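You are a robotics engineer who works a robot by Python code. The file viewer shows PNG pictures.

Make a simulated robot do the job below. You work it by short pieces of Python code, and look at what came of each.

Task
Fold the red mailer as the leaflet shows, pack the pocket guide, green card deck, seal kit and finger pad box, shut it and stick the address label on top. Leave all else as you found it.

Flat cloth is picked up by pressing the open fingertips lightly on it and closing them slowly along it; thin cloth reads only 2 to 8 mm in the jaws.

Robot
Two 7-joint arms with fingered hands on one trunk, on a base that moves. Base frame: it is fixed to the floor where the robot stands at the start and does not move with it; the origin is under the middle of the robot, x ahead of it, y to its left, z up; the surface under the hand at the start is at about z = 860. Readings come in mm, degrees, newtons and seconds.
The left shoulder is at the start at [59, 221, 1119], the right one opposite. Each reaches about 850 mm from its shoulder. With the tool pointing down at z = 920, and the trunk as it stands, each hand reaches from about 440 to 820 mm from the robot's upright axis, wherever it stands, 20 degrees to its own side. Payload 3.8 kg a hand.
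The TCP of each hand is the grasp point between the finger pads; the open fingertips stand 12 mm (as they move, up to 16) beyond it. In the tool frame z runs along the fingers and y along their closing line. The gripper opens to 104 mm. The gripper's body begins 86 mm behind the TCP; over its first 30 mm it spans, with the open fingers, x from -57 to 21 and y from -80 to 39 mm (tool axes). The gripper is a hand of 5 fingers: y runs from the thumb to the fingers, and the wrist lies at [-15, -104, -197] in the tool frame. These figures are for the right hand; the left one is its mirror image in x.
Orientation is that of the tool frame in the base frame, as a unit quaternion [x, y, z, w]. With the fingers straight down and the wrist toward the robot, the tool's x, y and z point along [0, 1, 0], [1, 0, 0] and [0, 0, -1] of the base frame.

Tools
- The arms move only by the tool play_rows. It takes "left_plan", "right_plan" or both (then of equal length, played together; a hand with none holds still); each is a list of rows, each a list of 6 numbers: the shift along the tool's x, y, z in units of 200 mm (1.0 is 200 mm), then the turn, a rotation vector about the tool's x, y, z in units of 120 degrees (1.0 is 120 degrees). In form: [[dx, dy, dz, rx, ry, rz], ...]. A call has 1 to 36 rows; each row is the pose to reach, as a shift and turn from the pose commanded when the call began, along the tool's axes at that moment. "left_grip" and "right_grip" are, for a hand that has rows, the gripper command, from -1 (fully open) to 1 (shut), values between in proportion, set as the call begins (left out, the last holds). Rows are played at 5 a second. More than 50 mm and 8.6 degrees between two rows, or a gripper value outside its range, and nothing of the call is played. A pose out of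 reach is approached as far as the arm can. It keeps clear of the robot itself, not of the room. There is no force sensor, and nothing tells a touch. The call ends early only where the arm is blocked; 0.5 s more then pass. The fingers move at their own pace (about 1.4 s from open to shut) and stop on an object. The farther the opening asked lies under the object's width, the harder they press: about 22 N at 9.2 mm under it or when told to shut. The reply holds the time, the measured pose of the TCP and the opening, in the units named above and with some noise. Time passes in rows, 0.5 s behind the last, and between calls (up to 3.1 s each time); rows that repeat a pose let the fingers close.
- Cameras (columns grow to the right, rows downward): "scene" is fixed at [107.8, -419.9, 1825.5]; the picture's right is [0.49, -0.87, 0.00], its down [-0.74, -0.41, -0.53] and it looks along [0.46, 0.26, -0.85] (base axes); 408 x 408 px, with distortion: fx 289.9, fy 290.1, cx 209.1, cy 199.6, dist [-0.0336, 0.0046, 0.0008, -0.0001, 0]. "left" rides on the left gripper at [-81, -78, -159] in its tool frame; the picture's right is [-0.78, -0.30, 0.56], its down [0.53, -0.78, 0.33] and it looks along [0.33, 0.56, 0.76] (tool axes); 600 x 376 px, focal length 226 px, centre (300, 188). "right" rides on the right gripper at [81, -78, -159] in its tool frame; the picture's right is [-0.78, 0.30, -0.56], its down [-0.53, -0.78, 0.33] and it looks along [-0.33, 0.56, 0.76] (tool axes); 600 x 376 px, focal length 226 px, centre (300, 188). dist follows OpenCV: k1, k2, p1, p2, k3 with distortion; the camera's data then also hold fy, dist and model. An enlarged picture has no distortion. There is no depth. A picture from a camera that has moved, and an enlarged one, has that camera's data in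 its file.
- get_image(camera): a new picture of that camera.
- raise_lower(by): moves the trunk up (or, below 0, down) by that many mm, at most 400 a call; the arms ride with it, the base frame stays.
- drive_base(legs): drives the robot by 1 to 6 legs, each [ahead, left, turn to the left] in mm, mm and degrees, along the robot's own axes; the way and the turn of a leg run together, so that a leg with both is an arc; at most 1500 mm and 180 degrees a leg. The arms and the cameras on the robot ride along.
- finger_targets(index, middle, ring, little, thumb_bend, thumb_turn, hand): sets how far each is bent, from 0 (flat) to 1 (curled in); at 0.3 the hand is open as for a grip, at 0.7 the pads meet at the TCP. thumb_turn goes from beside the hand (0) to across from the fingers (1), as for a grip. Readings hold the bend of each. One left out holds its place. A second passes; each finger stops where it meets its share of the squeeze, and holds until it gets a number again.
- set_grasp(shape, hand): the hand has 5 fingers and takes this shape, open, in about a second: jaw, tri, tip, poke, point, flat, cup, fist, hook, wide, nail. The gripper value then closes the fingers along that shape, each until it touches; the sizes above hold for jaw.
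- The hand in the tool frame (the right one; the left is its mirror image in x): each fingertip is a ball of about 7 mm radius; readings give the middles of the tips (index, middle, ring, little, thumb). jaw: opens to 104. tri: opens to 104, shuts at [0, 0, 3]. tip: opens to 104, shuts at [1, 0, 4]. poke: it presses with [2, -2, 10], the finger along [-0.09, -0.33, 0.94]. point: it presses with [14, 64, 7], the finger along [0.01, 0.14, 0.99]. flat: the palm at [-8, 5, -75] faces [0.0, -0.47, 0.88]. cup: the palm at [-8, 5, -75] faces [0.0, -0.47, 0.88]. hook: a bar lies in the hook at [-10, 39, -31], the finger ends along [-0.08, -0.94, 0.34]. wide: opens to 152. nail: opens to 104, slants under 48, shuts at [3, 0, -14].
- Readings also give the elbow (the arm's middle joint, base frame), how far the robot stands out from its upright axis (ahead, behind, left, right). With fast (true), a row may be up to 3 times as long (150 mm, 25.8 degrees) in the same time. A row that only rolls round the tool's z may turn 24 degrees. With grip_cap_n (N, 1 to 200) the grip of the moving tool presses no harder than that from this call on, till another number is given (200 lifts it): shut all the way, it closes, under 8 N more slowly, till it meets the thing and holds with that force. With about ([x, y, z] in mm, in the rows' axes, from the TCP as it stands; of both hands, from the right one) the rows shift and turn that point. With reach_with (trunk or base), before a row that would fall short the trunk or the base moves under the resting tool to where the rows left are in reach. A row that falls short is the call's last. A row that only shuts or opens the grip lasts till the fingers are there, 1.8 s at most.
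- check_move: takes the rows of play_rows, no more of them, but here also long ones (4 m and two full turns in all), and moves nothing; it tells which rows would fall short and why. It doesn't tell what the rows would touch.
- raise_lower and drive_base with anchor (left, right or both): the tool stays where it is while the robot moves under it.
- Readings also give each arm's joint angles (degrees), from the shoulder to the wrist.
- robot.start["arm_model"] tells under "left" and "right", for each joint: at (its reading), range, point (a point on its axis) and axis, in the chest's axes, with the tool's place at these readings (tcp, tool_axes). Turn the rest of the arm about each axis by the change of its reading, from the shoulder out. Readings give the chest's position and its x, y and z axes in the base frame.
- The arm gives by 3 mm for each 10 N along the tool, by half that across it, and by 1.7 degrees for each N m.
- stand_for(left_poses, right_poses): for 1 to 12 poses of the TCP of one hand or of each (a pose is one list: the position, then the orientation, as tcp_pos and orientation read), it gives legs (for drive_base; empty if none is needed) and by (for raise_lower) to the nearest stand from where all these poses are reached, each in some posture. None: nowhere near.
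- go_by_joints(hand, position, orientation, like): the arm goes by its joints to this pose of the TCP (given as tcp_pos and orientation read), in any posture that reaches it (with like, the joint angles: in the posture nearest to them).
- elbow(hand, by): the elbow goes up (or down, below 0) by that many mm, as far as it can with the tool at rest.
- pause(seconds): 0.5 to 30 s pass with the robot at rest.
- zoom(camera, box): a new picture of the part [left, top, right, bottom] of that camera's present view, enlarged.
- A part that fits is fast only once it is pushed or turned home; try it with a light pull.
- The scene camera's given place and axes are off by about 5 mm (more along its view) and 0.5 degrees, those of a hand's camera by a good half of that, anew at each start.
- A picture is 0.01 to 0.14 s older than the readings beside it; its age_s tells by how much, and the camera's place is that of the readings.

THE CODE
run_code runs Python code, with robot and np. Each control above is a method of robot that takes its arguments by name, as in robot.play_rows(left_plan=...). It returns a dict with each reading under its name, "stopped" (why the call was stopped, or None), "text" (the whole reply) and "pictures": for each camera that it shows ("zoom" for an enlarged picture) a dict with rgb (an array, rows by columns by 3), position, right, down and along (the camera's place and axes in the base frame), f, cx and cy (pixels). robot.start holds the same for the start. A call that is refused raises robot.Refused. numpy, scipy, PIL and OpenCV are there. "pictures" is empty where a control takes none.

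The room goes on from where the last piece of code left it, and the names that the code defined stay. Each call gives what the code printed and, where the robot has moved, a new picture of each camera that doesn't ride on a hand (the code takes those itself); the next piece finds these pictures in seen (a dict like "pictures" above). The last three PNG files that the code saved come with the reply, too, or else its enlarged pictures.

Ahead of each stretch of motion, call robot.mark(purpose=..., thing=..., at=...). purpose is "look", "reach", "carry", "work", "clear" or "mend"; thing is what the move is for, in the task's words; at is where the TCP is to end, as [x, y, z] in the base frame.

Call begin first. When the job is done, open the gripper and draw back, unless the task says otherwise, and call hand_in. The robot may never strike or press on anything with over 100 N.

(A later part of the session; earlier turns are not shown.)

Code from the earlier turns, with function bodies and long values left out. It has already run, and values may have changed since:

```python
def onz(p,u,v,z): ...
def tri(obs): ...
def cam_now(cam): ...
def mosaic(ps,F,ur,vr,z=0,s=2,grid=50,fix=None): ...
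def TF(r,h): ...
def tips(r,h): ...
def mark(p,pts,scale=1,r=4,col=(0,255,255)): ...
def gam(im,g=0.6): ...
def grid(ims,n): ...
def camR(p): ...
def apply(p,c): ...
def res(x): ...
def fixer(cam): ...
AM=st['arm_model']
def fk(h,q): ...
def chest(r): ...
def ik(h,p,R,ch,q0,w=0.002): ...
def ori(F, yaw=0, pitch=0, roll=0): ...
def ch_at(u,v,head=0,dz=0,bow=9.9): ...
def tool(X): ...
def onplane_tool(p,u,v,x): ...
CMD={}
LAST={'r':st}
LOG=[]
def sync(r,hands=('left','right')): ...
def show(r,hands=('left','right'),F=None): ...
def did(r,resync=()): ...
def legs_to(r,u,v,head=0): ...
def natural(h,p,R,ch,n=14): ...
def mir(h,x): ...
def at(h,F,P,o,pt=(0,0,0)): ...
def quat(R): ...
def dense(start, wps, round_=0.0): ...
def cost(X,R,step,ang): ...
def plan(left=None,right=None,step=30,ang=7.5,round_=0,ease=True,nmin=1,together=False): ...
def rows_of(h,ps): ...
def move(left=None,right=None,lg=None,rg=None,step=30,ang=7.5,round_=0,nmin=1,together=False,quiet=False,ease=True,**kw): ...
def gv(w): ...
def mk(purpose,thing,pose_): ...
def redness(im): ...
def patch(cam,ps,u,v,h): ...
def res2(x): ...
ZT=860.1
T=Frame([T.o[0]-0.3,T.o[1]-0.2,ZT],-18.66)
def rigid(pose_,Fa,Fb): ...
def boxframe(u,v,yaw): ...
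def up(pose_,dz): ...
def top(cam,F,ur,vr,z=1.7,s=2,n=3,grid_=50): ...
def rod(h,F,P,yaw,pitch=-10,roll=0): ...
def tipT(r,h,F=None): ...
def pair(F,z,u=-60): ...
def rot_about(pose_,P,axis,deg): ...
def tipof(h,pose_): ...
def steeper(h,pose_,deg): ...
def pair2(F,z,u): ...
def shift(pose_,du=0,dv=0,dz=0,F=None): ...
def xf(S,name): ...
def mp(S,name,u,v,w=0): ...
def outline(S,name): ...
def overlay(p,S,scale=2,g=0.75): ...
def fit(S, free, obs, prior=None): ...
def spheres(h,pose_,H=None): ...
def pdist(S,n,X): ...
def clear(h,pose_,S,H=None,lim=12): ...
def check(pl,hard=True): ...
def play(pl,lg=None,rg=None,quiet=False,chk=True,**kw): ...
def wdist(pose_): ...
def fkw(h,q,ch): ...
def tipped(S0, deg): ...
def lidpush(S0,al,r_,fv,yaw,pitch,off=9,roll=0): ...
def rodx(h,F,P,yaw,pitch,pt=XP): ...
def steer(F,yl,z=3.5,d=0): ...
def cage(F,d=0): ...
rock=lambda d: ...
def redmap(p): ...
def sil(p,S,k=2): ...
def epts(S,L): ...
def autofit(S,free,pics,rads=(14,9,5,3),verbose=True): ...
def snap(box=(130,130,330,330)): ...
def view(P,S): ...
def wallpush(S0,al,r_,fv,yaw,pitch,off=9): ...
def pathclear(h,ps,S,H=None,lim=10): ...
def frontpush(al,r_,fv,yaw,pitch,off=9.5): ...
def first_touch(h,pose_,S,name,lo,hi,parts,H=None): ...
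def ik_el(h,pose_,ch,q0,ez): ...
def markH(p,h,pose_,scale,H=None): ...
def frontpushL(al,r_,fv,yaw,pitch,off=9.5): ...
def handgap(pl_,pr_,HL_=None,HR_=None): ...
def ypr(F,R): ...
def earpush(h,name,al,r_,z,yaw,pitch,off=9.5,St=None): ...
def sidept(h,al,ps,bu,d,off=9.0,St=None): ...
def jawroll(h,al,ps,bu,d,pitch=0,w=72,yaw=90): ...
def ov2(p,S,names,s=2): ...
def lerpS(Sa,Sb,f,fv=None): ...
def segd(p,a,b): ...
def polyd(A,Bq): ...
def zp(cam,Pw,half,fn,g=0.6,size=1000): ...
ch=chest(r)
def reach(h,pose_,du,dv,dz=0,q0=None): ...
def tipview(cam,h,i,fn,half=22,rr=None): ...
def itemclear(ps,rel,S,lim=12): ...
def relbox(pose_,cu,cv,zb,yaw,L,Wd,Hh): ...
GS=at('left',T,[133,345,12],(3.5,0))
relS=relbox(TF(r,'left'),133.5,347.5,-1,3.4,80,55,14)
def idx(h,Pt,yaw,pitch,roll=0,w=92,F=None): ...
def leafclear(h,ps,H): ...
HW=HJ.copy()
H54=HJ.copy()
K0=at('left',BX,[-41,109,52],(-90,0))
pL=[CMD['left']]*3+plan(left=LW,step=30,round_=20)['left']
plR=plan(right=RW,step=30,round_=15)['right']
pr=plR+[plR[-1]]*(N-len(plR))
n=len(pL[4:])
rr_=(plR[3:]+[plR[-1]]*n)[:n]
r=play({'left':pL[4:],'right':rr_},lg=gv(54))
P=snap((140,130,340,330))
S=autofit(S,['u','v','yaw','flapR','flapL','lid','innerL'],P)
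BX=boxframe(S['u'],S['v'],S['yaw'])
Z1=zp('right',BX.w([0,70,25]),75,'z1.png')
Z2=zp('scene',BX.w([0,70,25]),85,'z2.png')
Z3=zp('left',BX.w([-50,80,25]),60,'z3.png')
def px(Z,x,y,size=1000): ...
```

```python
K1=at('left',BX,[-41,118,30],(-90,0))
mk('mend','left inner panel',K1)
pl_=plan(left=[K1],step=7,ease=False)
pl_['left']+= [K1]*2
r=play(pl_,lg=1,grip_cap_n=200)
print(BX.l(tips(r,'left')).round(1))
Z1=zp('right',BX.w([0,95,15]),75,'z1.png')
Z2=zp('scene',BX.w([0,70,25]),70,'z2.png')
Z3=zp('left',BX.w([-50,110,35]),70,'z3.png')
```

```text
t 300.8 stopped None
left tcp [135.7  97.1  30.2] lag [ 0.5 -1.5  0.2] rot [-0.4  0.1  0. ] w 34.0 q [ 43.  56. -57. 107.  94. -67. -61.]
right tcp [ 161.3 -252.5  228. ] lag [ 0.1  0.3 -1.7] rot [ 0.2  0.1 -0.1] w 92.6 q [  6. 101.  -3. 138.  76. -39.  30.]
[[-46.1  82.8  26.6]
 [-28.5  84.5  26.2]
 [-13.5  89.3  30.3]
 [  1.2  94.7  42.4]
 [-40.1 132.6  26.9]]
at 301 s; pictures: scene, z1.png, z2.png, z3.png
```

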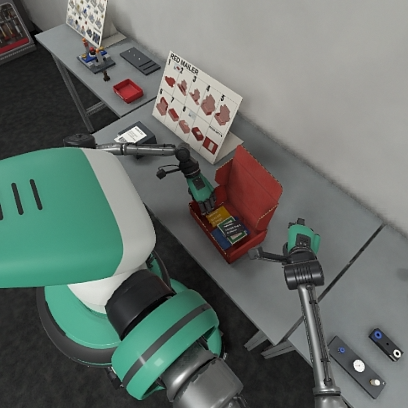

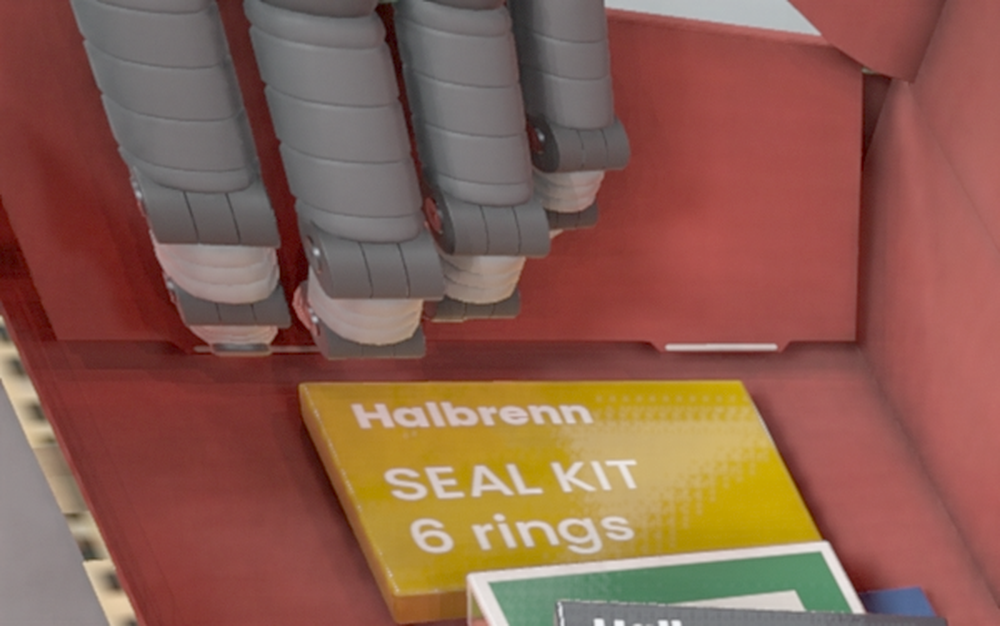

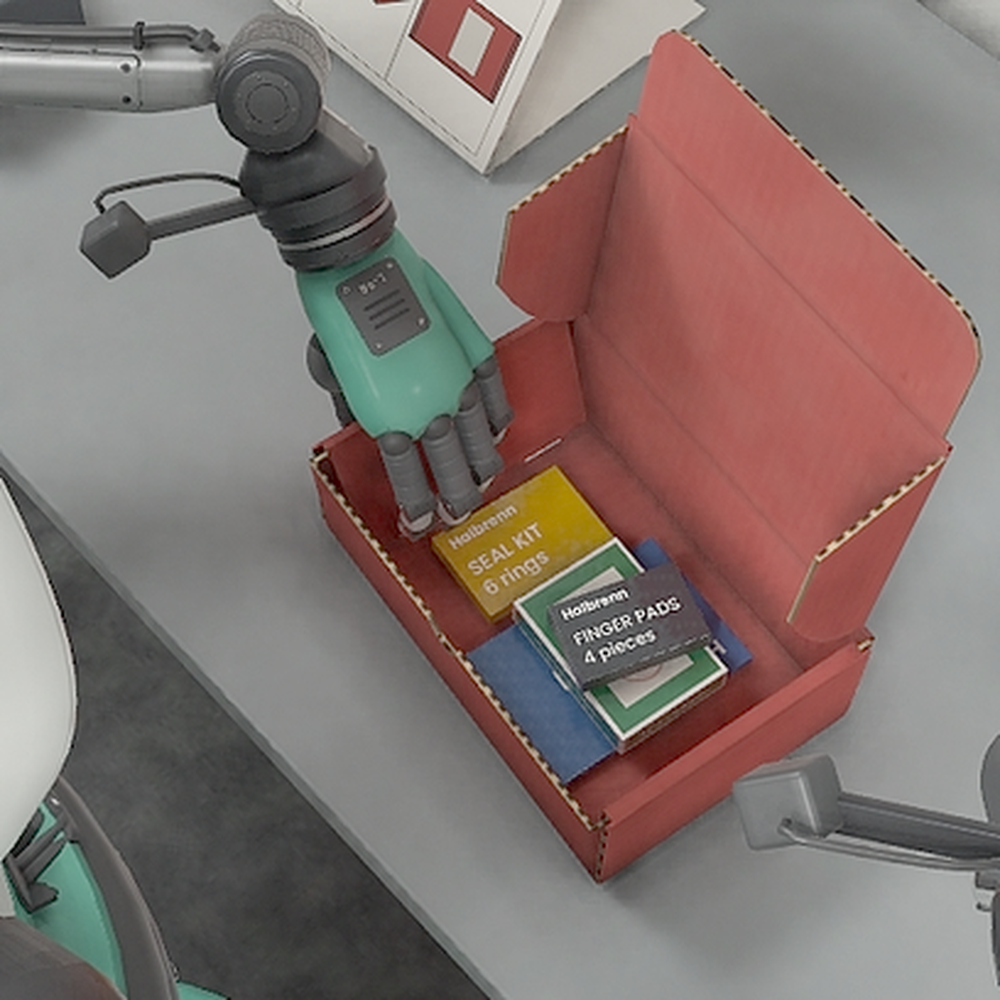

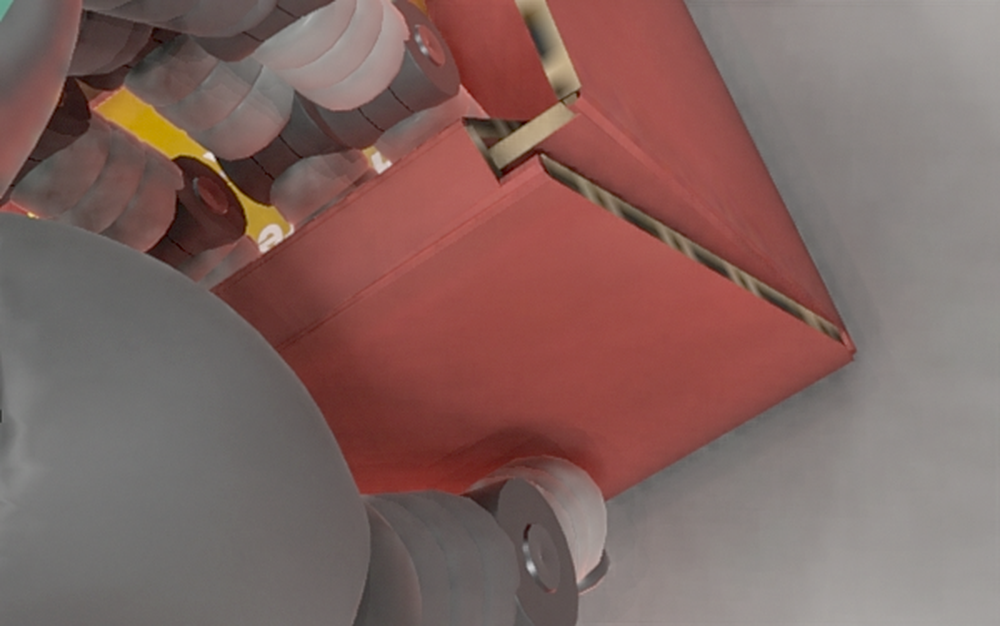

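```python
r=did(robot.finger_targets(hand='left',index=.9,middle=.9,ring=.9,little=.85,thumb_bend=.72))
show(r,('left',)); print(BX.l(tips(r,'left')).round(1))
Z1=zp('right',BX.w([0,105,15]),75,'z1.png')
Z2=zp('scene',BX.w([0,80,25]),50,'z2.png')
Z3=zp('left',BX.w([-50,110,35]),70,'z3.png')
```

```text
t 301.8 stopped None
left tcp [136.1  98.4  31.3] lag [ 0.9 -0.2  1.3] rot [-0.   0.5  0. ] w 7.1 q [ 43.  56. -57. 107.  94. -67. -61.]
[[-48.  101.4  29.1]
 [-28.6 107.5  33.1]
 [-12.9 113.6  37.5]
 [ -1.4 117.9  49.3]
 [-44.  122.7  28.1]]
at 302 s; pictures: scene, z1.png, z2.png, z3.png
```

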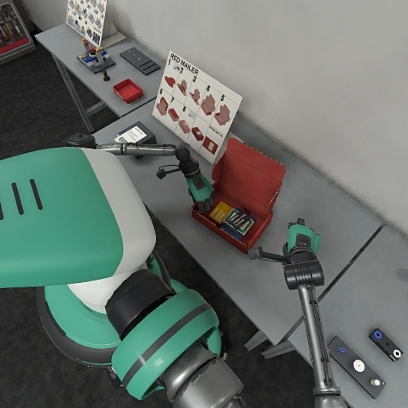

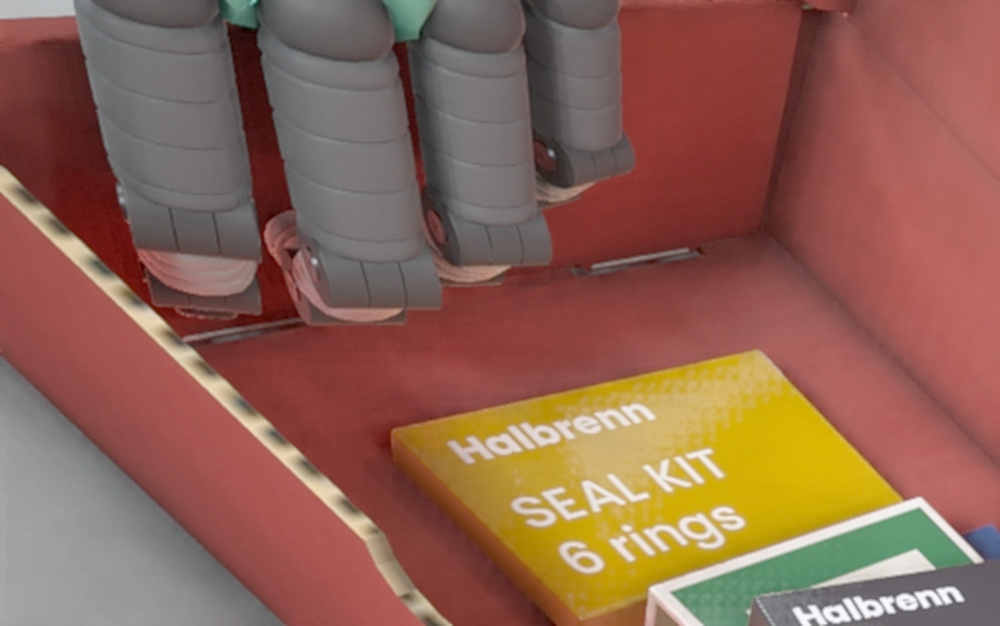

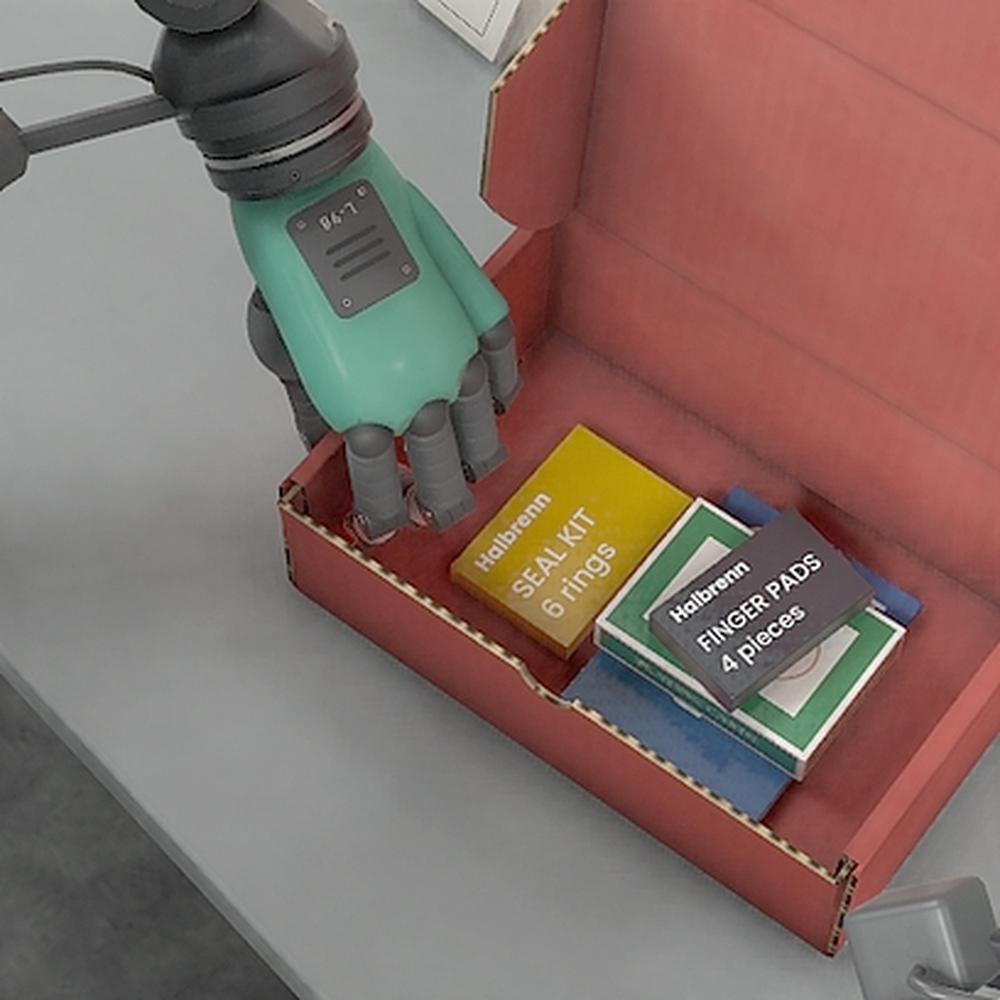

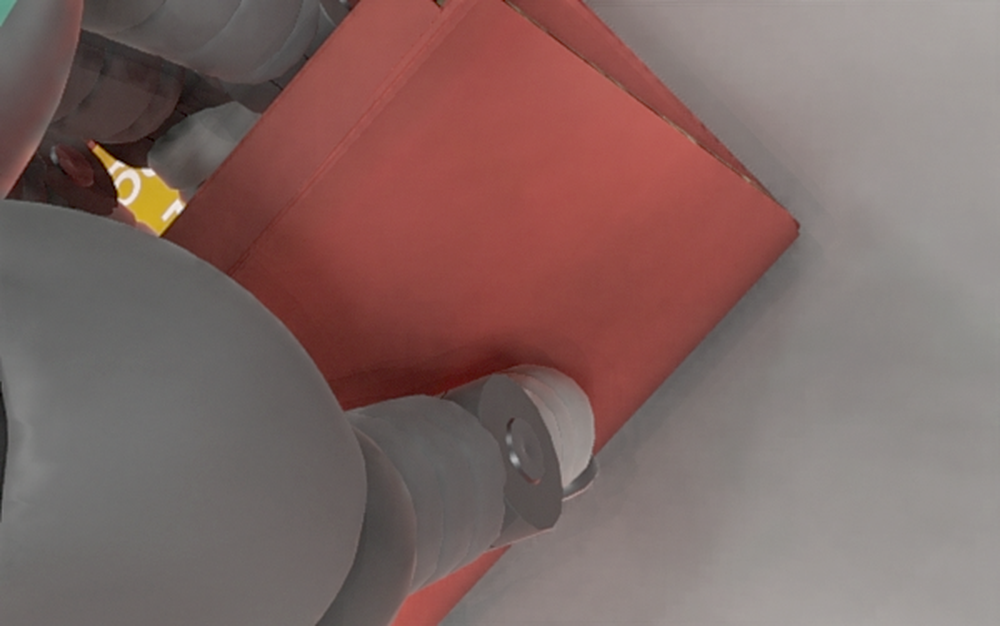

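```python
P=snap((140,130,340,330))
# rotate about the pinch
c=BX.w([-44,115,0]); cu,cv,_=T.l(c)
a=np.radians(20); d=np.array([S['u']-cu,S['v']-cv]); d=np.array([[np.cos(a),-np.sin(a)],[np.sin(a),np.cos(a)]])@d
S2=dict(S); S2.update(u=cu+d[0],v=cv+d[1]-3,yaw=S['yaw']+20,innerL=180,sideL=90)
S2=autofit(S2,['u','v','yaw'],P,rads=(20,14,9,5))
S2=autofit(S2,['u','v','yaw','tilt','roll','z','lid','back','flapR','flapL','front'],P,rads=(9,5,3))
view(P,S2); print(S2)
```

```text
n 627 med 1.3 {'u': (193.0, 0.1), 'v': (-16.4, 0.1), 'yaw': (10.3, 0.1)}
n 636 med 0.78 {'u': (193.5, 0.2), 'v': (-16.7, 0.2), 'yaw': (10.0, 0.1), 'tilt': (-0.9, 0.2), 'roll': (-0.3, 0.1), 'z': (0.4, 0.3), 'lid': (-0.9, 0.7), 'back': (85.6, 0.5), 'flapR': (77.1, 0.3), 'flapL': (90.3, 0.5), 'front': (84.7, 0.3)}
{'u': 193.5, 'v': -16.7, 'yaw': 10.0, 'back': 85.6, 'lid': -0.9, 'tuck': -1.2, 'flapR': 77.1, 'flapL': 90.3, 'earBR': 91, 'earBL': 90, 'front': 84.7, 'sideR': 90, 'sideL': 90, 'tilt': -0.9, 'z': 0.4, 'roll': -0.3, 'earFL': 90, 'innerL': 180, 'earFR': 90, 'innerR': 180}
at 302 s; pictures: z1.png, z2.png, z3.png
```

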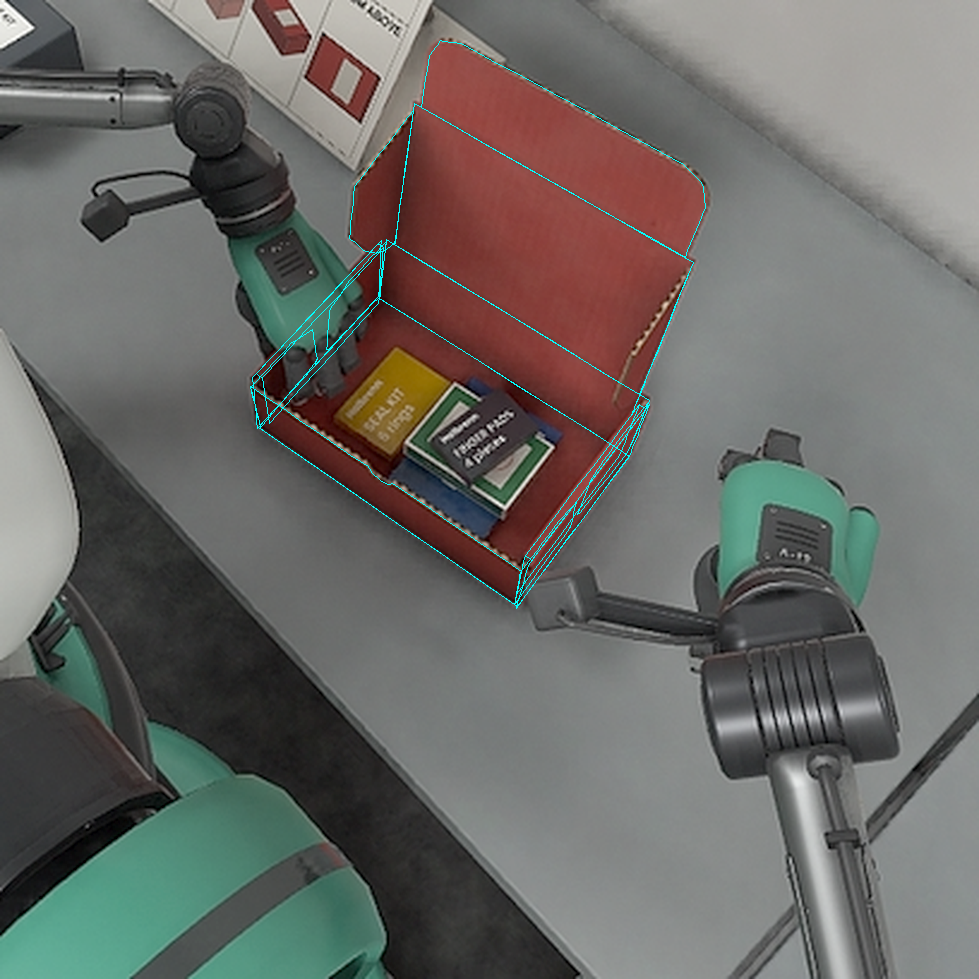

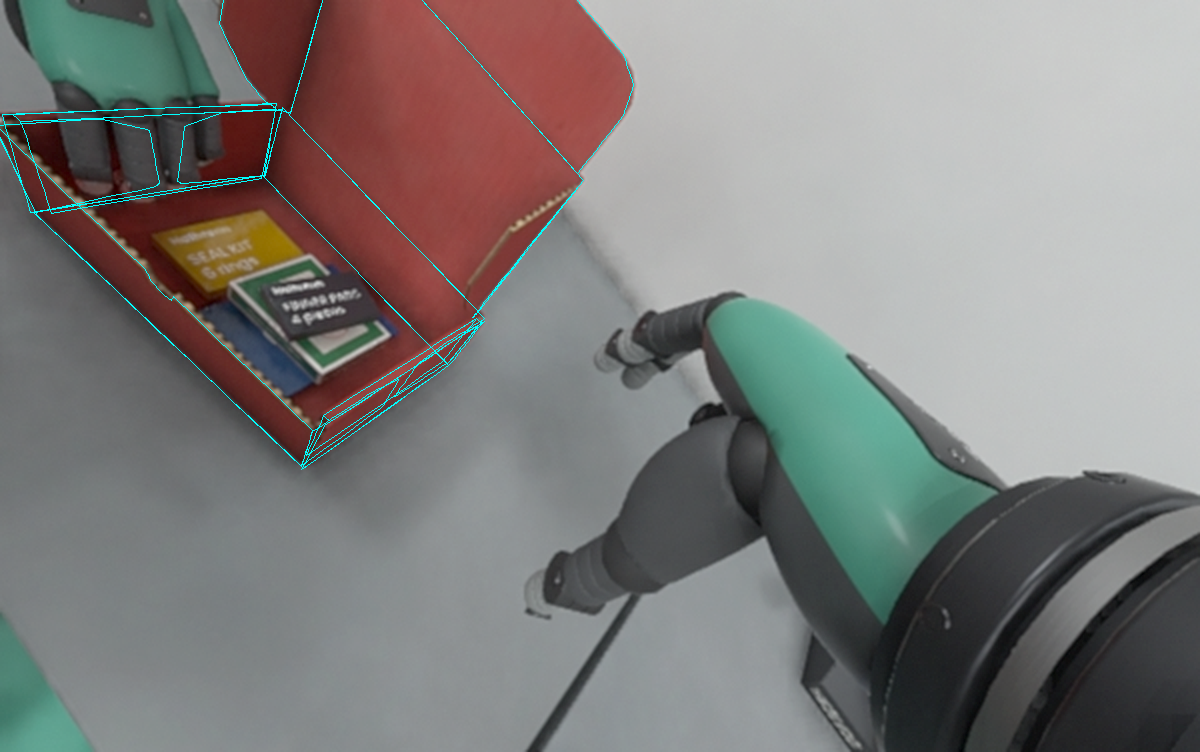

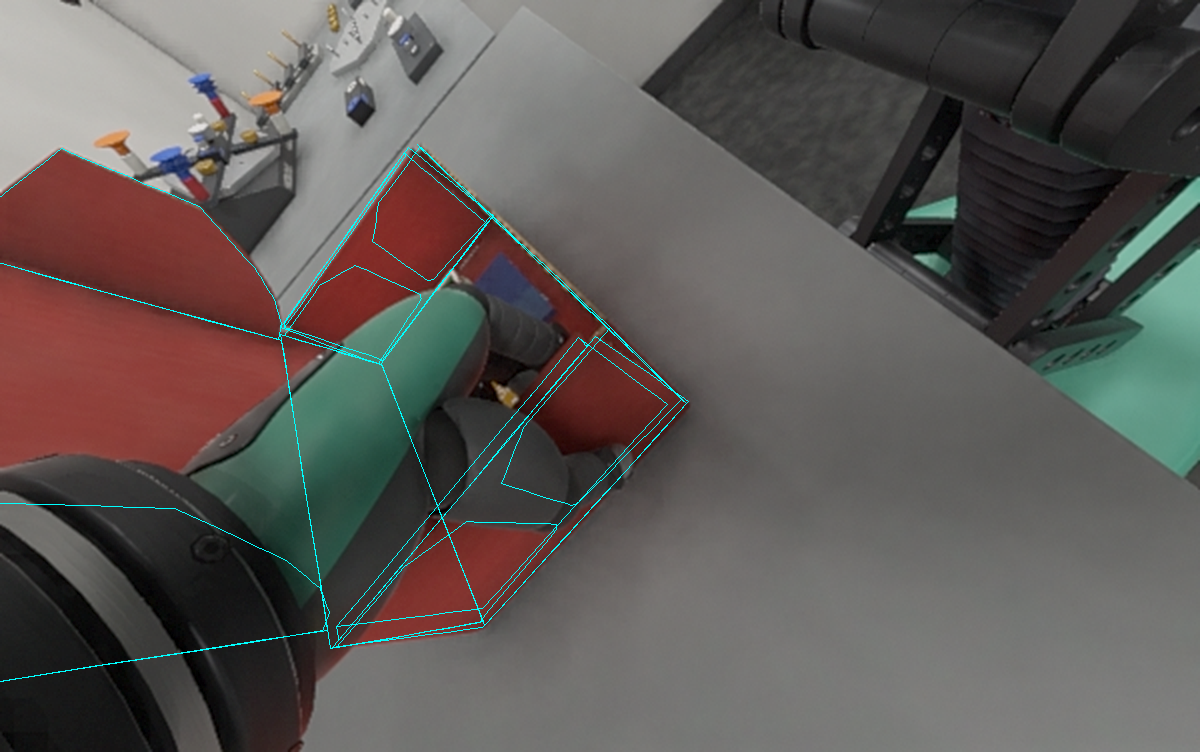

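```python
S.update({k:S2[k] for k in ['u','v','yaw','back','lid','flapL','front']}); S.update(innerL=180,sideL=90,flapR=92)
BX=boxframe(S['u'],S['v'],S['yaw'])
Z1=zp('right',BX.w([38,110,4]),22,'z1.png',g=.5)
Z2=zp('right',BX.w([-38,110,4]),22,'z2.png',g=.5)
Z3=zp('left',BX.w([-38,-110,4]),22,'z3.png',g=.5)
print(BX.l(tips(r,'left')).round(1))
```

```text
[[-49.  109.9  29.1]
 [-28.6 109.9  33.1]
 [-11.9 111.1  37.5]
 [  0.5 111.7  49.3]
 [-38.8 129.1  28.1]]
at 302 s; pictures: z1.png, z2.png, z3.png
```

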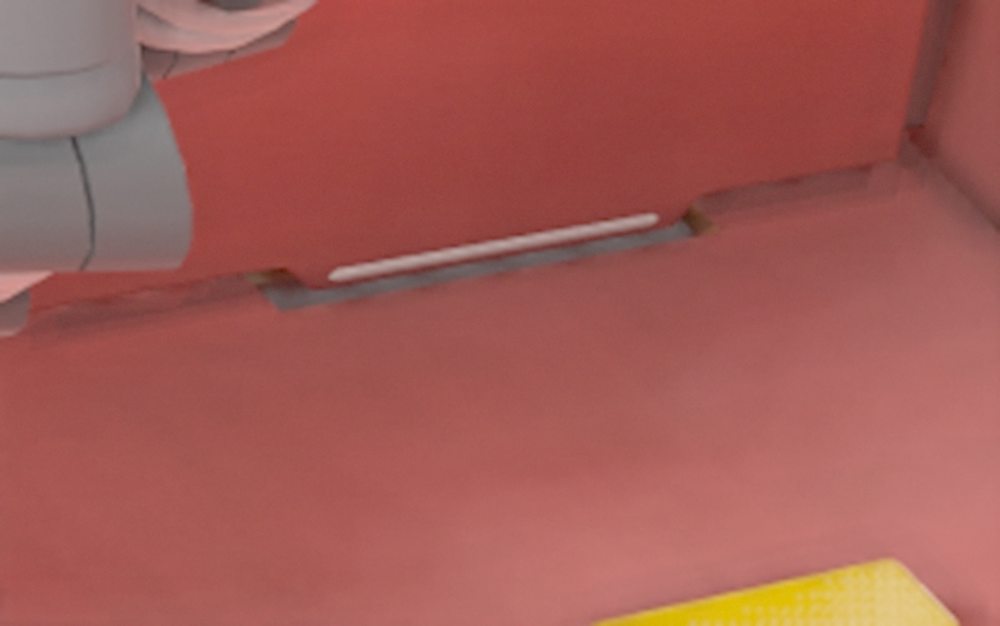

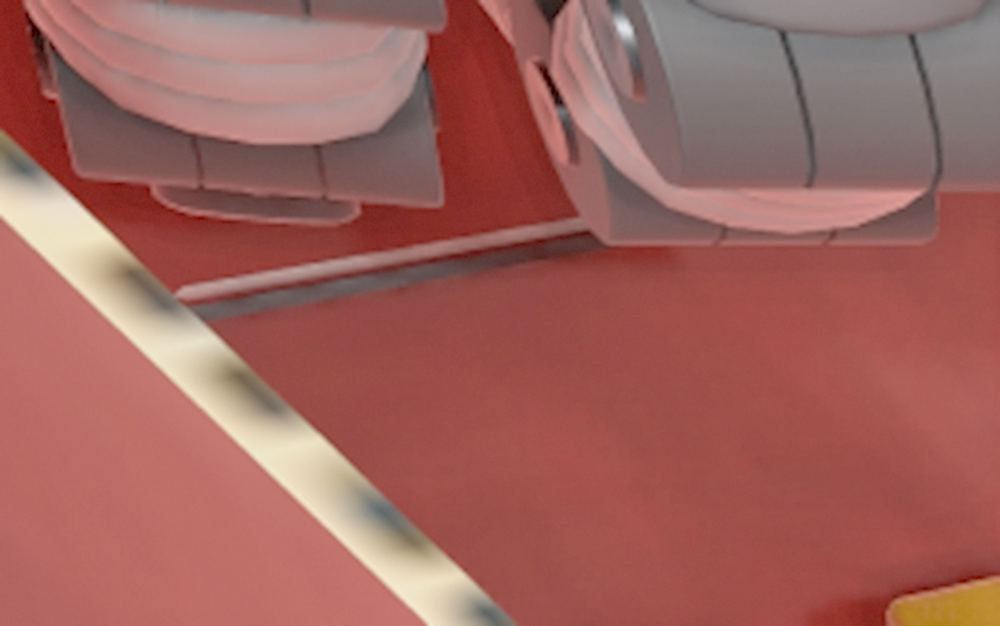

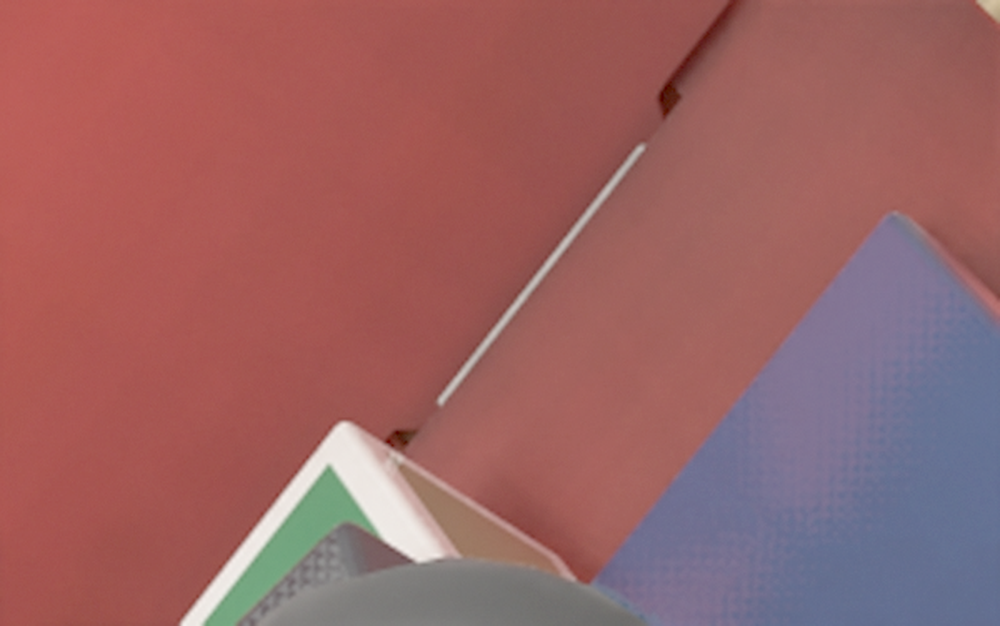

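```python
print(BX.l(CMD['left'][0]).round(1), ypr(BX,CMD['left'][1]), clear('left',CMD['left'],S,H54,lim=20))
print(np.round(HW[0],0).tolist() if isinstance(HW,(tuple,list)) and len(HW)==2 else HW)
rr=LAST['r']; print(rr['right_fingertips']); print([k for k in rr if k not in('pictures','text')])
```

```text
[-37.3 123.7  30. ] (np.float64(-107.5), np.float64(-0.0), np.float64(0.0)) {'base': (17.2, 0), 'front': (16.4, 1), 'earFL': (17.3, 0), 'flapL': (10.7, 35), 'sideL': (15.7, 21), 'spineL': (13.0, 21), 'innerL': (13.0, 21), 'table': (19.0, 17)}
[[   6.    53.     3.7    7. ]
 [   6.    58.   -10.     8.5]
 [   6.    60.   -33.     9.5]
 [   6.    46.   -52.     9. ]
 [   6.    31.   -70.    12. ]
 [ -11.    53.     3.7    7. ]
 [ -11.    58.   -10.     8.5]
 [ -11.    60.   -33.     9.5]
 [ -11.    46.   -52.     9. ]
 [ -11.    31.   -70.    12. ]
 [ -27.    53.     3.7    7. ]
 [ -27.    58.   -10.     8.5]
 [ -27.    60.   -33.     9.5]
 [ -27.    46.   -52.     9. ]
 [ -27.    31.   -70.    12. ]
 [ -42.    51.   -13.     7. ]
 [ -42.    52.   -40.     9. ]
 [   0.   -54.     3.5    7.5]
 [   0.   -58.   -16.     9. ]
 [   0.   -50.   -44.    12. ]
 [   0.   -30.   -70.    18. ]
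 [   8.    25.   -75.    16. ]
 [   8.     1.9  -91.5   16. ]
 [   8.   -21.2 -108.    16. ]
 [   8.   -45.  -125.    16. ]
 [  -9.    25.   -75.    16. ]
 [  -9.     1.9  -91.5   16. ]
 [  -9.   -21.2 -108.    16. ]
 [  -9.   -45.  -125.    16. ]
 [ -25.    25.   -75.    16. ]
 [ -25.     1.9  -91.5   16. ]
 [ -25.   -21.2 -108.    16. ]
 [ -25.   -45.  -125.    16. ]
 [ -42.    25.   -75.    16. ]
 [ -42.     1.9  -91.5   16. ]
 [ -42.   -21.2 -108.    16. ]
 [ -42.   -45.  -125.    16. ]
 [ -15.   -65.  -146.    33. ]
 [ -15.  -104.  -197.    45. ]
 [  84.   -83.  -166.    20. ]
 [  50.   -75.  -155.     8. ]]
[[9.6, 53.4, 3.8], [-7.6, 52.9, 4.5], [-24.3, -7.0, -55.4], [-37.5, -8.3, -62.0], [-1.4, -53.6, 4.0]]
['stopped', 't', 'left_tcp_pos', 'left_orientation', 'left_grip_width', 'left_shape', 'left_bend', 'left_fingertips', 'left_joint angles', 'left_elbow', 'right_tcp_pos', 'right_orientation', 'right_grip_width', 'right_shape', 'right_bend', 'right_fingertips', 'right_joint angles', 'right_elbow', 'trunk travel left (down, up)', 'robot x, y, heading', 'stands out', 'chest position', 'chest axes']
at 302 s; pictures: none, as the robot has not moved
```

```python
rr=LAST['r']; print(rr['chest position'],rr['chest axes'],ch, rr['stands out'], T.l(np.array([*rr['robot x, y, heading'][:2],ZT])))
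THB=(-1.4,-53.6,4.0)
def th(u,z,pitch,v=0,yaw=0): return at('right',BX,[u,v,z],(yaw,pitch),THB)
def lidpt(theta,d,back=88,off=8.5):
    a=np.radians(theta); H=np.array([77+75*np.cos(np.radians(back)),1.2+75*np.sin(np.radians(back))])
    return H+(150+d)*np.array([-np.cos(a),np.sin(a)])+off*np.array([np.sin(a),np.cos(a)])
for t_,p_ in [(95,8),(80,10),(60,14),(45,18),(20,25),(0,30)]:
    print(t_,lidpt(t_,57).round(1))
```

```text
[143.2, -122.2, 1248.6] [[0.9468, -0.3178, -0.0507], [0.3182, 0.948, 0.0], [0.0481, -0.0162, 0.9987]] (array([ -17.8,  -14.9, 1248.6]), array([[ 0.95,  0.31,  0.05],
       [-0.31,  0.95, -0.02],
       [-0.05,  0.  ,  1.  ]])) [476.0, 338.0, 526.0, 582.0] [-243.36  -43.05    0.  ]
95 [106.1 281.6]
80 [ 52.  281.5]
60 [-16.5 259.7]
45 [-60.7 228.5]
20 [-112.   154.9]
0 [-127.4   84.7]
at 302 s; pictures: none, as the robot has not moved
```

```python
ch=(np.array(rr['chest position'],float),np.array(rr['chest axes'],float).T)
q,e=ik('right',*CMD['right'],ch,rr['right_joint angles']); print(q.round(),e, rr['right_joint angles'])
print([np.round(x).tolist() for x in AM['right']['range']],[np.round(x).tolist() for x in AM['left']['range']])
RP=[th(116,312,8),th(*lidpt(95,57),8),th(*lidpt(60,57),14),th(*lidpt(20,57),25),th(*lidpt(0,57),30),th(-105,47,32),th(-78,97,32),at('right',BX,[-92,0,82],(0,10))]
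BS=at('left',BX,[92,0,60],(-86,0,8)); BSb=at('left',BX,[92,0,60],(-86,0,-8))
print(BX.l(BS[0]+BS[1]@np.array([0,0,-100.])).round())
LW=at('left',BX,[70,215,115],(-86,0,0))
for du in (-60,-75):
    q0=rr['right_joint angles']
    for p_ in RP:
        q,e=reach('right',p_,du,0,0,q0); q0=q
        print(du,q,e,'wrist',T.l(p_[0]+p_[1]@np.array([-15,-104,-197.])).round())
    q0=rr['left_joint angles']
    for p_ in (LW,BS,BSb):
        q,e=reach('left',p_,du,0,0,q0); q0=q; print(' L',q,e)
```

```text
[  7. 101.  -3. 138.  77. -39.  30.] 0.0003273802800433017 [6.4, 100.8, -2.6, 138.1, 76.5, -39.2, 29.9]
[[-66.0, 170.0], [-23.0, 147.0], [-147.0, 147.0], [2.0, 144.0], [-164.0, 164.0], [-115.0, 115.0], [-172.0, 172.0]] [[-66.0, 170.0], [-23.0, 147.0], [-147.0, 147.0], [2.0, 144.0], [-164.0, 164.0], [-115.0, 115.0], [-172.0, 172.0]]
[ 78.  -1. 159.]
-60 [-64, 145, 74, 95, 65, -41, 66] 108.0 wrist [233. -23. 504.]
-60 [-64, 145, 71, 97, 62, -40, 70] 103.8 wrist [224. -25. 474.]
-60 [-64, 145, 74, 113, 54, -58, 82] 37.4 wrist [ 84. -50. 443.]
-60 [-64, 145, 58, 135, 24, -68, 112] 30.8 wrist [-43. -72. 316.]
-60 [-64, 145, 45, 137, 7, -64, 124] 58.6 wrist [-72. -77. 234.]
-60 [-64, 145, 40, 133, 1, -58, 128] 80.5 wrist [-55. -74. 191.]
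-60 [-64, 145, 47, 131, 7, -59, 122] 61.1 wrist [-28. -70. 241.]
-60 [-64, 145, 47, 132, 29, -53, 113] 54.9 wrist [-29. -71. 258.]
 L [59, 51, -51, 78, 99, -76, -60] 0.0
 L [63, 23, -62, 67, 79, -60, -48] 0.0
 L [68, 12, -57, 42, 89, -73, -56] 0.0
-75 [-64, 145, 73, 94, 64, -39, 66] 115.6 wrist [233. -23. 504.]
-75 [-64, 145, 70, 96, 62, -38, 69] 111.3 wrist [224. -25. 474.]
-75 [-64, 145, 74, 111, 54, -55, 81] 41.6 wrist [ 84. -50. 443.]
-75 [-64, 145, 58, 132, 24, -65, 111] 31.3 wrist [-43. -72. 316.]
-75 [-64, 145, 45, 135, 7, -62, 123] 58.6 wrist [-72. -77. 234.]
-75 [-64, 145, 40, 131, 1, -56, 127] 81.2 wrist [-55. -74. 191.]
-75 [-64, 145, 47, 128, 7, -57, 121] 62.4 wrist [-28. -70. 241.]
-75 [-64, 145, 47, 130, 29, -51, 112] 56.1 wrist [-29. -71. 258.]
 L [61, 48, -51, 73, 98, -77, -61] 0.0
 L [65, 21, -62, 61, 81, -60, -51] 0.0
 L [72, 6, -57, 29, 90, -73, -63] 0.0
at 302 s; pictures: none, as the robot has not moved
```

```python
for du,dv in ((-65,0),(-65,40)):
  for qq in ([45,35,-48,90,80,-75,-30],[45,35,48,90,-80,-75,30],[40,40,-20,100,40,-60,30]):
    q0=qq; print(du,dv,qq)
    for p_ in RP:
        q,e=reach('right',p_,du,dv,0,q0); q0=q
        print('  ',q,e)
print([np.round(l['right_joint angles']).tolist() for l in LOG[-60::6]])
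```

```text
-65 0 [45, 35, -48, 90, 80, -75, -30]
   [89, -2, -56, 52, 38, -77, 35] 0.0
   [85, 1, -57, 59, 37, -77, 38] 0.0
   [72, 18, -59, 104, 29, -91, 55] 0.0
   [56, 31, -73, 130, 3, -89, 71] 0.0
   [49, 35, -83, 129, -15, -83, 79] 0.0
   [48, 33, -85, 121, -21, -77, 84] 0.0
   [53, 32, -80, 122, -12, -78, 79] 0.0
   [52, 32, -77, 124, 10, -86, 72] 0.0
-65 0 [45, 35, 48, 90, -80, -75, 30]
   [76, -21, -12, 52, -5, -82, 15] 0.0
   [69, -20, -14, 59, -6, -83, 15] 0.0
   [43, -14, -26, 104, -10, -97, 16] 0.0
   [14, 4, -41, 130, -21, -82, 28] 0.0
   [3, 13, -45, 129, -31, -66, 39] 0.0
   [3, 13, -45, 121, -35, -57, 45] 0.0
   [10, 10, -43, 122, -28, -64, 38] 0.0
   [9, 6, -41, 124, -15, -84, 30] 0.0
-65 0 [40, 40, -20, 100, 40, -60, 30]
   [85, -5, -45, 52, 28, -79, 30] 0.0
   [80, -3, -47, 59, 27, -80, 33] 0.0
   [63, 12, -50, 104, 20, -95, 46] 0.0
   [45, 27, -63, 130, -3, -89, 61] 0.0
   [37, 32, -72, 129, -20, -80, 70] 0.0
   [36, 32, -74, 121, -25, -73, 75] 0.0
   [41, 29, -70, 122, -16, -76, 69] 0.0
   [40, 29, -66, 124, 5, -87, 63] 0.0
-65 40 [45, 35, -48, 90, 80, -75, -30]
   [86, 4, -53, 59, 38, -79, 33] 0.0
   [82, 7, -54, 66, 36, -79, 35] 0.0
   [68, 24, -54, 108, 30, -91, 51] 0.0
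   [50, 39, -66, 135, 3, -86, 67] 0.0
   [41, 42, -75, 133, -16, -78, 76] 0.0
   [40, 41, -77, 126, -23, -71, 80] 0.0
   [45, 39, -73, 126, -13, -74, 74] 0.0
   [45, 39, -70, 128, 10, -83, 68] 0.0
-65 40 [45, 35, 48, 90, -80, -75, 30]
   [72, -21, -5, 59, -10, -85, 8] 0.0
   [65, -21, -7, 66, -11, -85, 7] 0.0
   [39, -18, -19, 108, -14, -97, 6] 0.0
   [5, -1, -32, 135, -20, -78, 15] 0.0
   [-9, 7, -33, 133, -27, -58, 24] 0.0
   [-9, 7, -32, 126, -29, -48, 28] 0.0
   [0, 4, -31, 126, -23, -57, 23] 0.0
   [0, 1, -30, 128, -15, -80, 16] 0.0
-65 40 [40, 40, -20, 100, 40, -60, 30]
   [83, 1, -45, 59, 31, -81, 29] 0.0
   [78, 4, -46, 66, 29, -81, 32] 0.0
   [62, 19, -47, 108, 24, -94, 45] 0.0
   [41, 35, -59, 135, 0, -86, 60] 0.0
   [32, 40, -67, 133, -19, -76, 69] 0.0
   [31, 39, -69, 126, -25, -69, 74] 0.0
   [37, 37, -65, 126, -15, -72, 68] 0.0
   [37, 36, -63, 128, 7, -84, 61] 0.0
[[53.0, 20.0, -49.0, 63.0, 83.0, -83.0, -78.0], [53.0, 20.0, -49.0, 63.0, 83.0, -83.0, -78.0], [56.0, 48.0, -43.0, 79.0, 77.0, -96.0, -65.0], [49.0, 36.0, -52.0, 100.0, 61.0, -97.0, -35.0], [41.0, 42.0, -48.0, 96.0, 80.0, -68.0, -47.0], [55.0, 36.0, -42.0, 46.0, 91.0, -88.0, -96.0], [7.0, 80.0, -38.0, 131.0, 92.0, -47.0, -58.0], [62.0, 18.0, -41.0, 37.0, 35.0, -49.0, 14.0], [38.0, 35.0, -51.0, 107.0, 67.0, -68.0, -29.0], [38.0, 52.0, -30.0, 98.0, 101.0, -80.0, -58.0]]
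at 302 s; pictures: none, as the robot has not moved
```

```python
c0=CMD['left']
W=[at('left',BX,[-44,121,45],(-104,0)), at('left',BX,[-48,121,85],(-97,0)), at('left',BX,[-48,135,108],(-92,0)), at('left',BX,[-35,185,118],(-88,0))]
pl_=plan(left=W,step=28,round_=10)
pl_['left']=[c0,c0]+pl_['left']
print(len(pl_['left']),check(pl_,hard=False),pathclear('left',pl_['left'],S,H54,lim=14))
for p_ in pl_['left']: print(BX.l(p_[0]).round(),clear('left',p_,S,H54,lim=12))
```

```text
8 True {'flapL': (10.7, 35, 0), 'spineL': (13.0, 21, 0), 'innerL': (13.0, 21, 0), 'front': (13.7, 1, 2)}
[-37. 124.  30.] {'flapL': (10.7, 35)}
[-37. 124.  30.] {'flapL': (10.7, 35)}
[-43. 121.  45.] {}
[-47. 121.  71.] {}
[-48. 128.  97.] {}
[-44. 149. 111.] {}
[-38. 175. 116.] {}
[-35. 185. 118.] {}
at 302 s; pictures: scene
```

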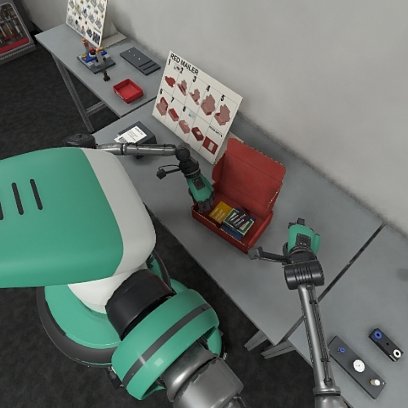

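```python
mk('clear','left inner panel',W[-1])
r=play(pl_,lg=gv(54))
P=snap((140,130,340,330))
S=autofit(S,['u','v','yaw','lid','back','flapL','front','sideL'],P,rads=(9,5,3))
BX=boxframe(S['u'],S['v'],S['yaw'])
view(P,S); print(S)
Z1=zp('right',BX.w([0,110,4]),50,'z2.png',g=.5)
```

```text
t 304.8 stopped None
left tcp [126.1 159.1 117.7] lag [-0.8 -0.3 -0.3] rot [-0.1  0.2  0. ] w 55.0 q [ 41.  75. -47. 120. 101. -61. -44.]
right tcp [ 161.2 -252.5  228.1] lag [-0.   0.3 -1.6] rot [ 0.2  0.1 -0.1] w 92.6 q [  6. 101.  -3. 138.  76. -39.  30.]
n 679 med 0.8 {'u': (205.1, 0.1), 'v': (-9.0, 0.1), 'yaw': (16.2, 0.1), 'lid': (-7.5, 0.8), 'back': (89.9, 0.6), 'flapL': (91.3, 0.5), 'front': (84.8, 0.2), 'sideL': (84.8, 0.2)}
{'u': 205.1, 'v': -9.0, 'yaw': 16.2, 'back': 89.9, 'lid': -7.5, 'tuck': -1.2, 'flapR': 92, 'flapL': 91.3, 'earBR': 91, 'earBL': 90, 'front': 84.8, 'sideR': 90, 'sideL': 84.8, 'tilt': 0, 'z': 0, 'roll': 0, 'earFL': 90, 'innerL': 180, 'earFR': 90, 'innerR': 180}
at 305 s; pictures: scene, z1.png, z3.png, z2.png
```

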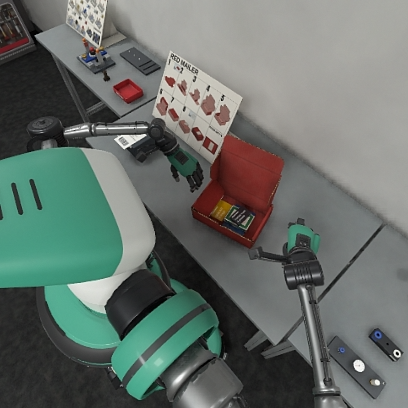

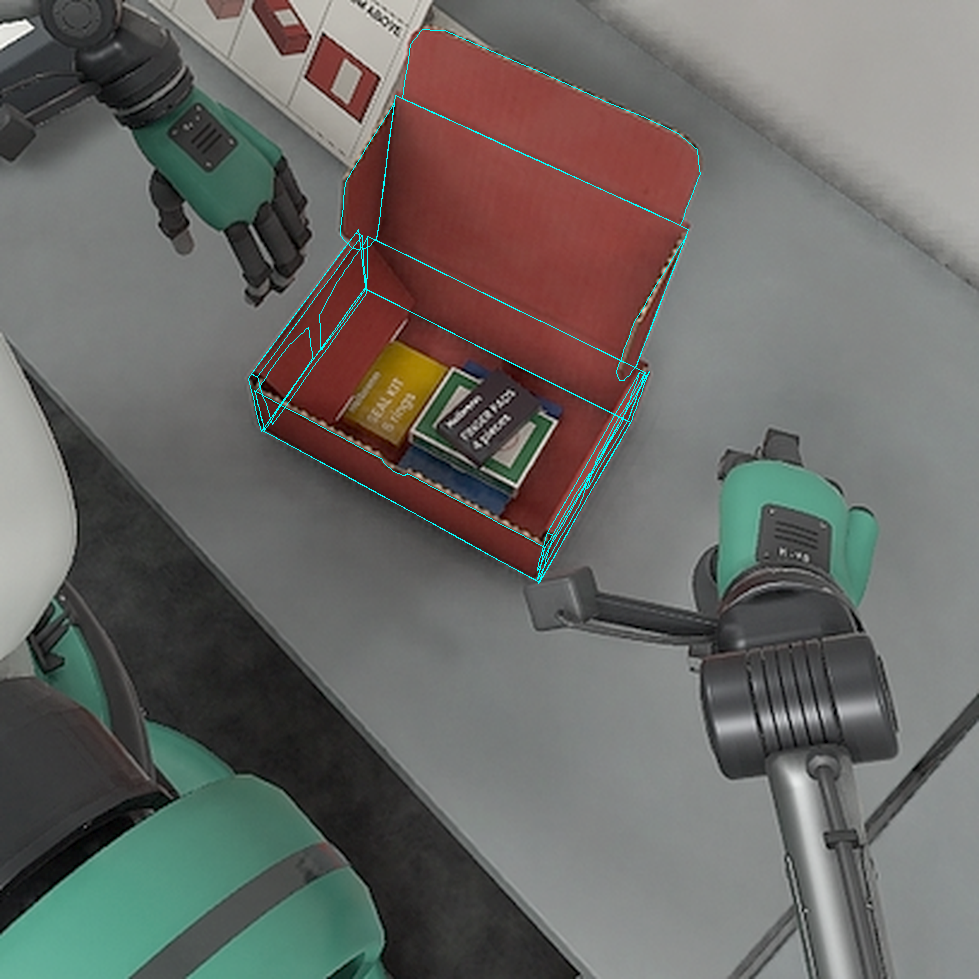

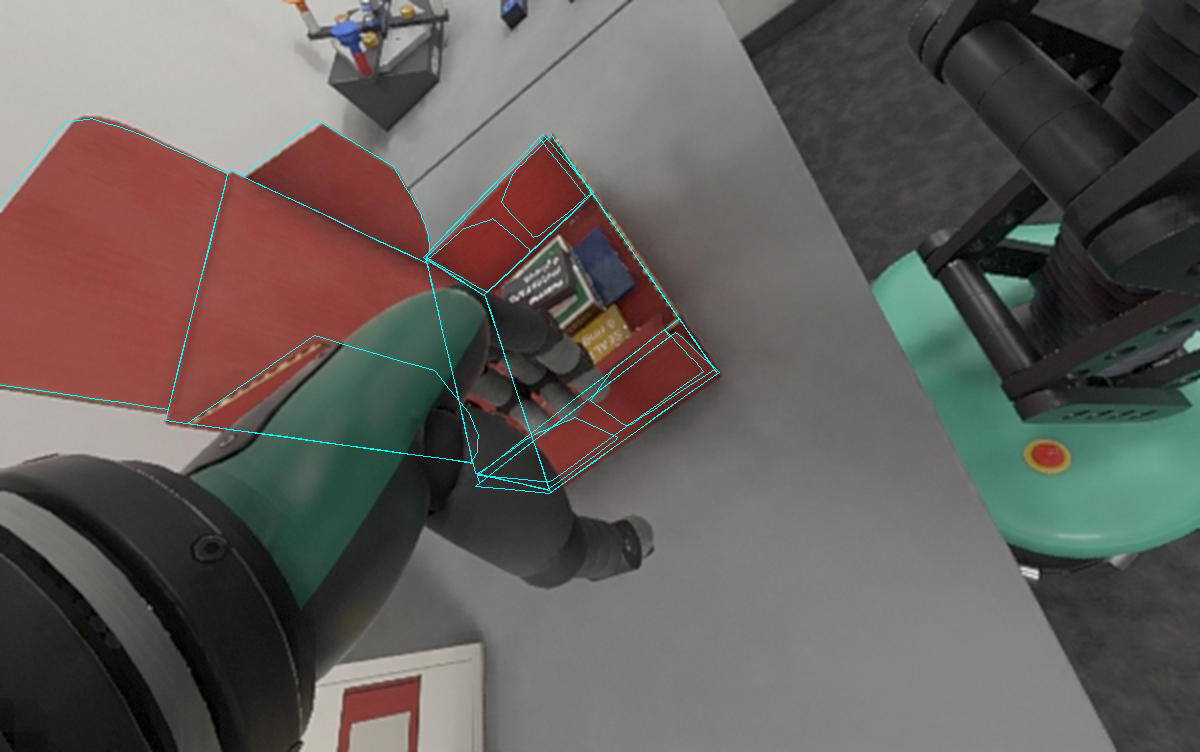

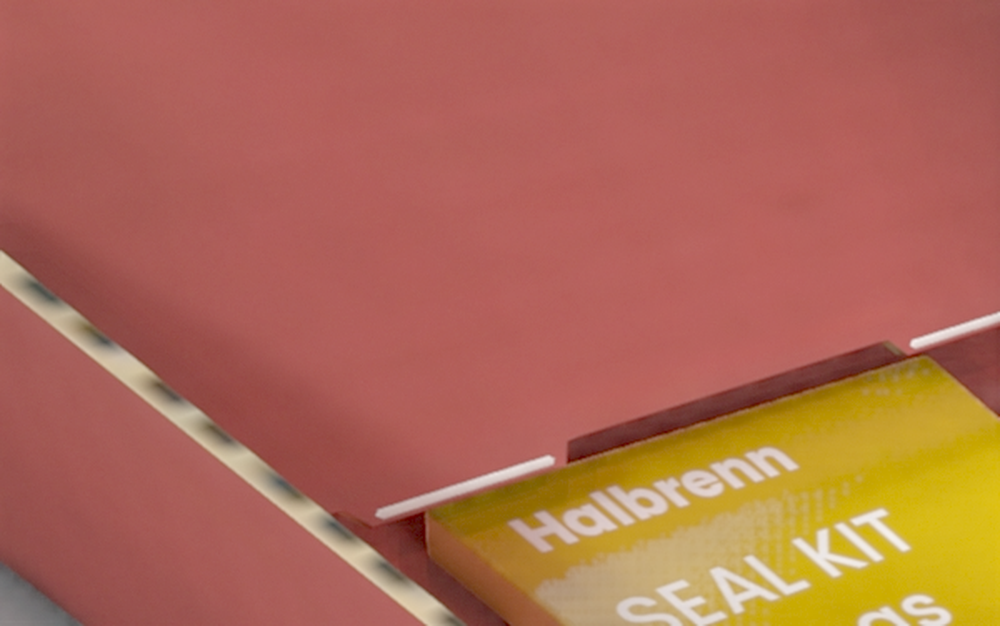

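```python
S.update(innerL=138,back=84,lid=-1.5)
Z1=zp('left',BX.w([-75,120,72]),22,'z1.png',g=.6)
Z2=zp('right',BX.w([-75,-118,72]),22,'z2.png',g=.6)
Z3=zp('scene',BX.w([-75,-118,60]),16,'z3.png',g=.6)
for k in ('left','right'):
    c=cam_now(k); print(k,BX.l(c['position']).round())
```

```text
left [-103.  268.  279.]
right [-228. -167.  371.]
at 305 s; pictures: z1.png, z2.png, z3.png
```

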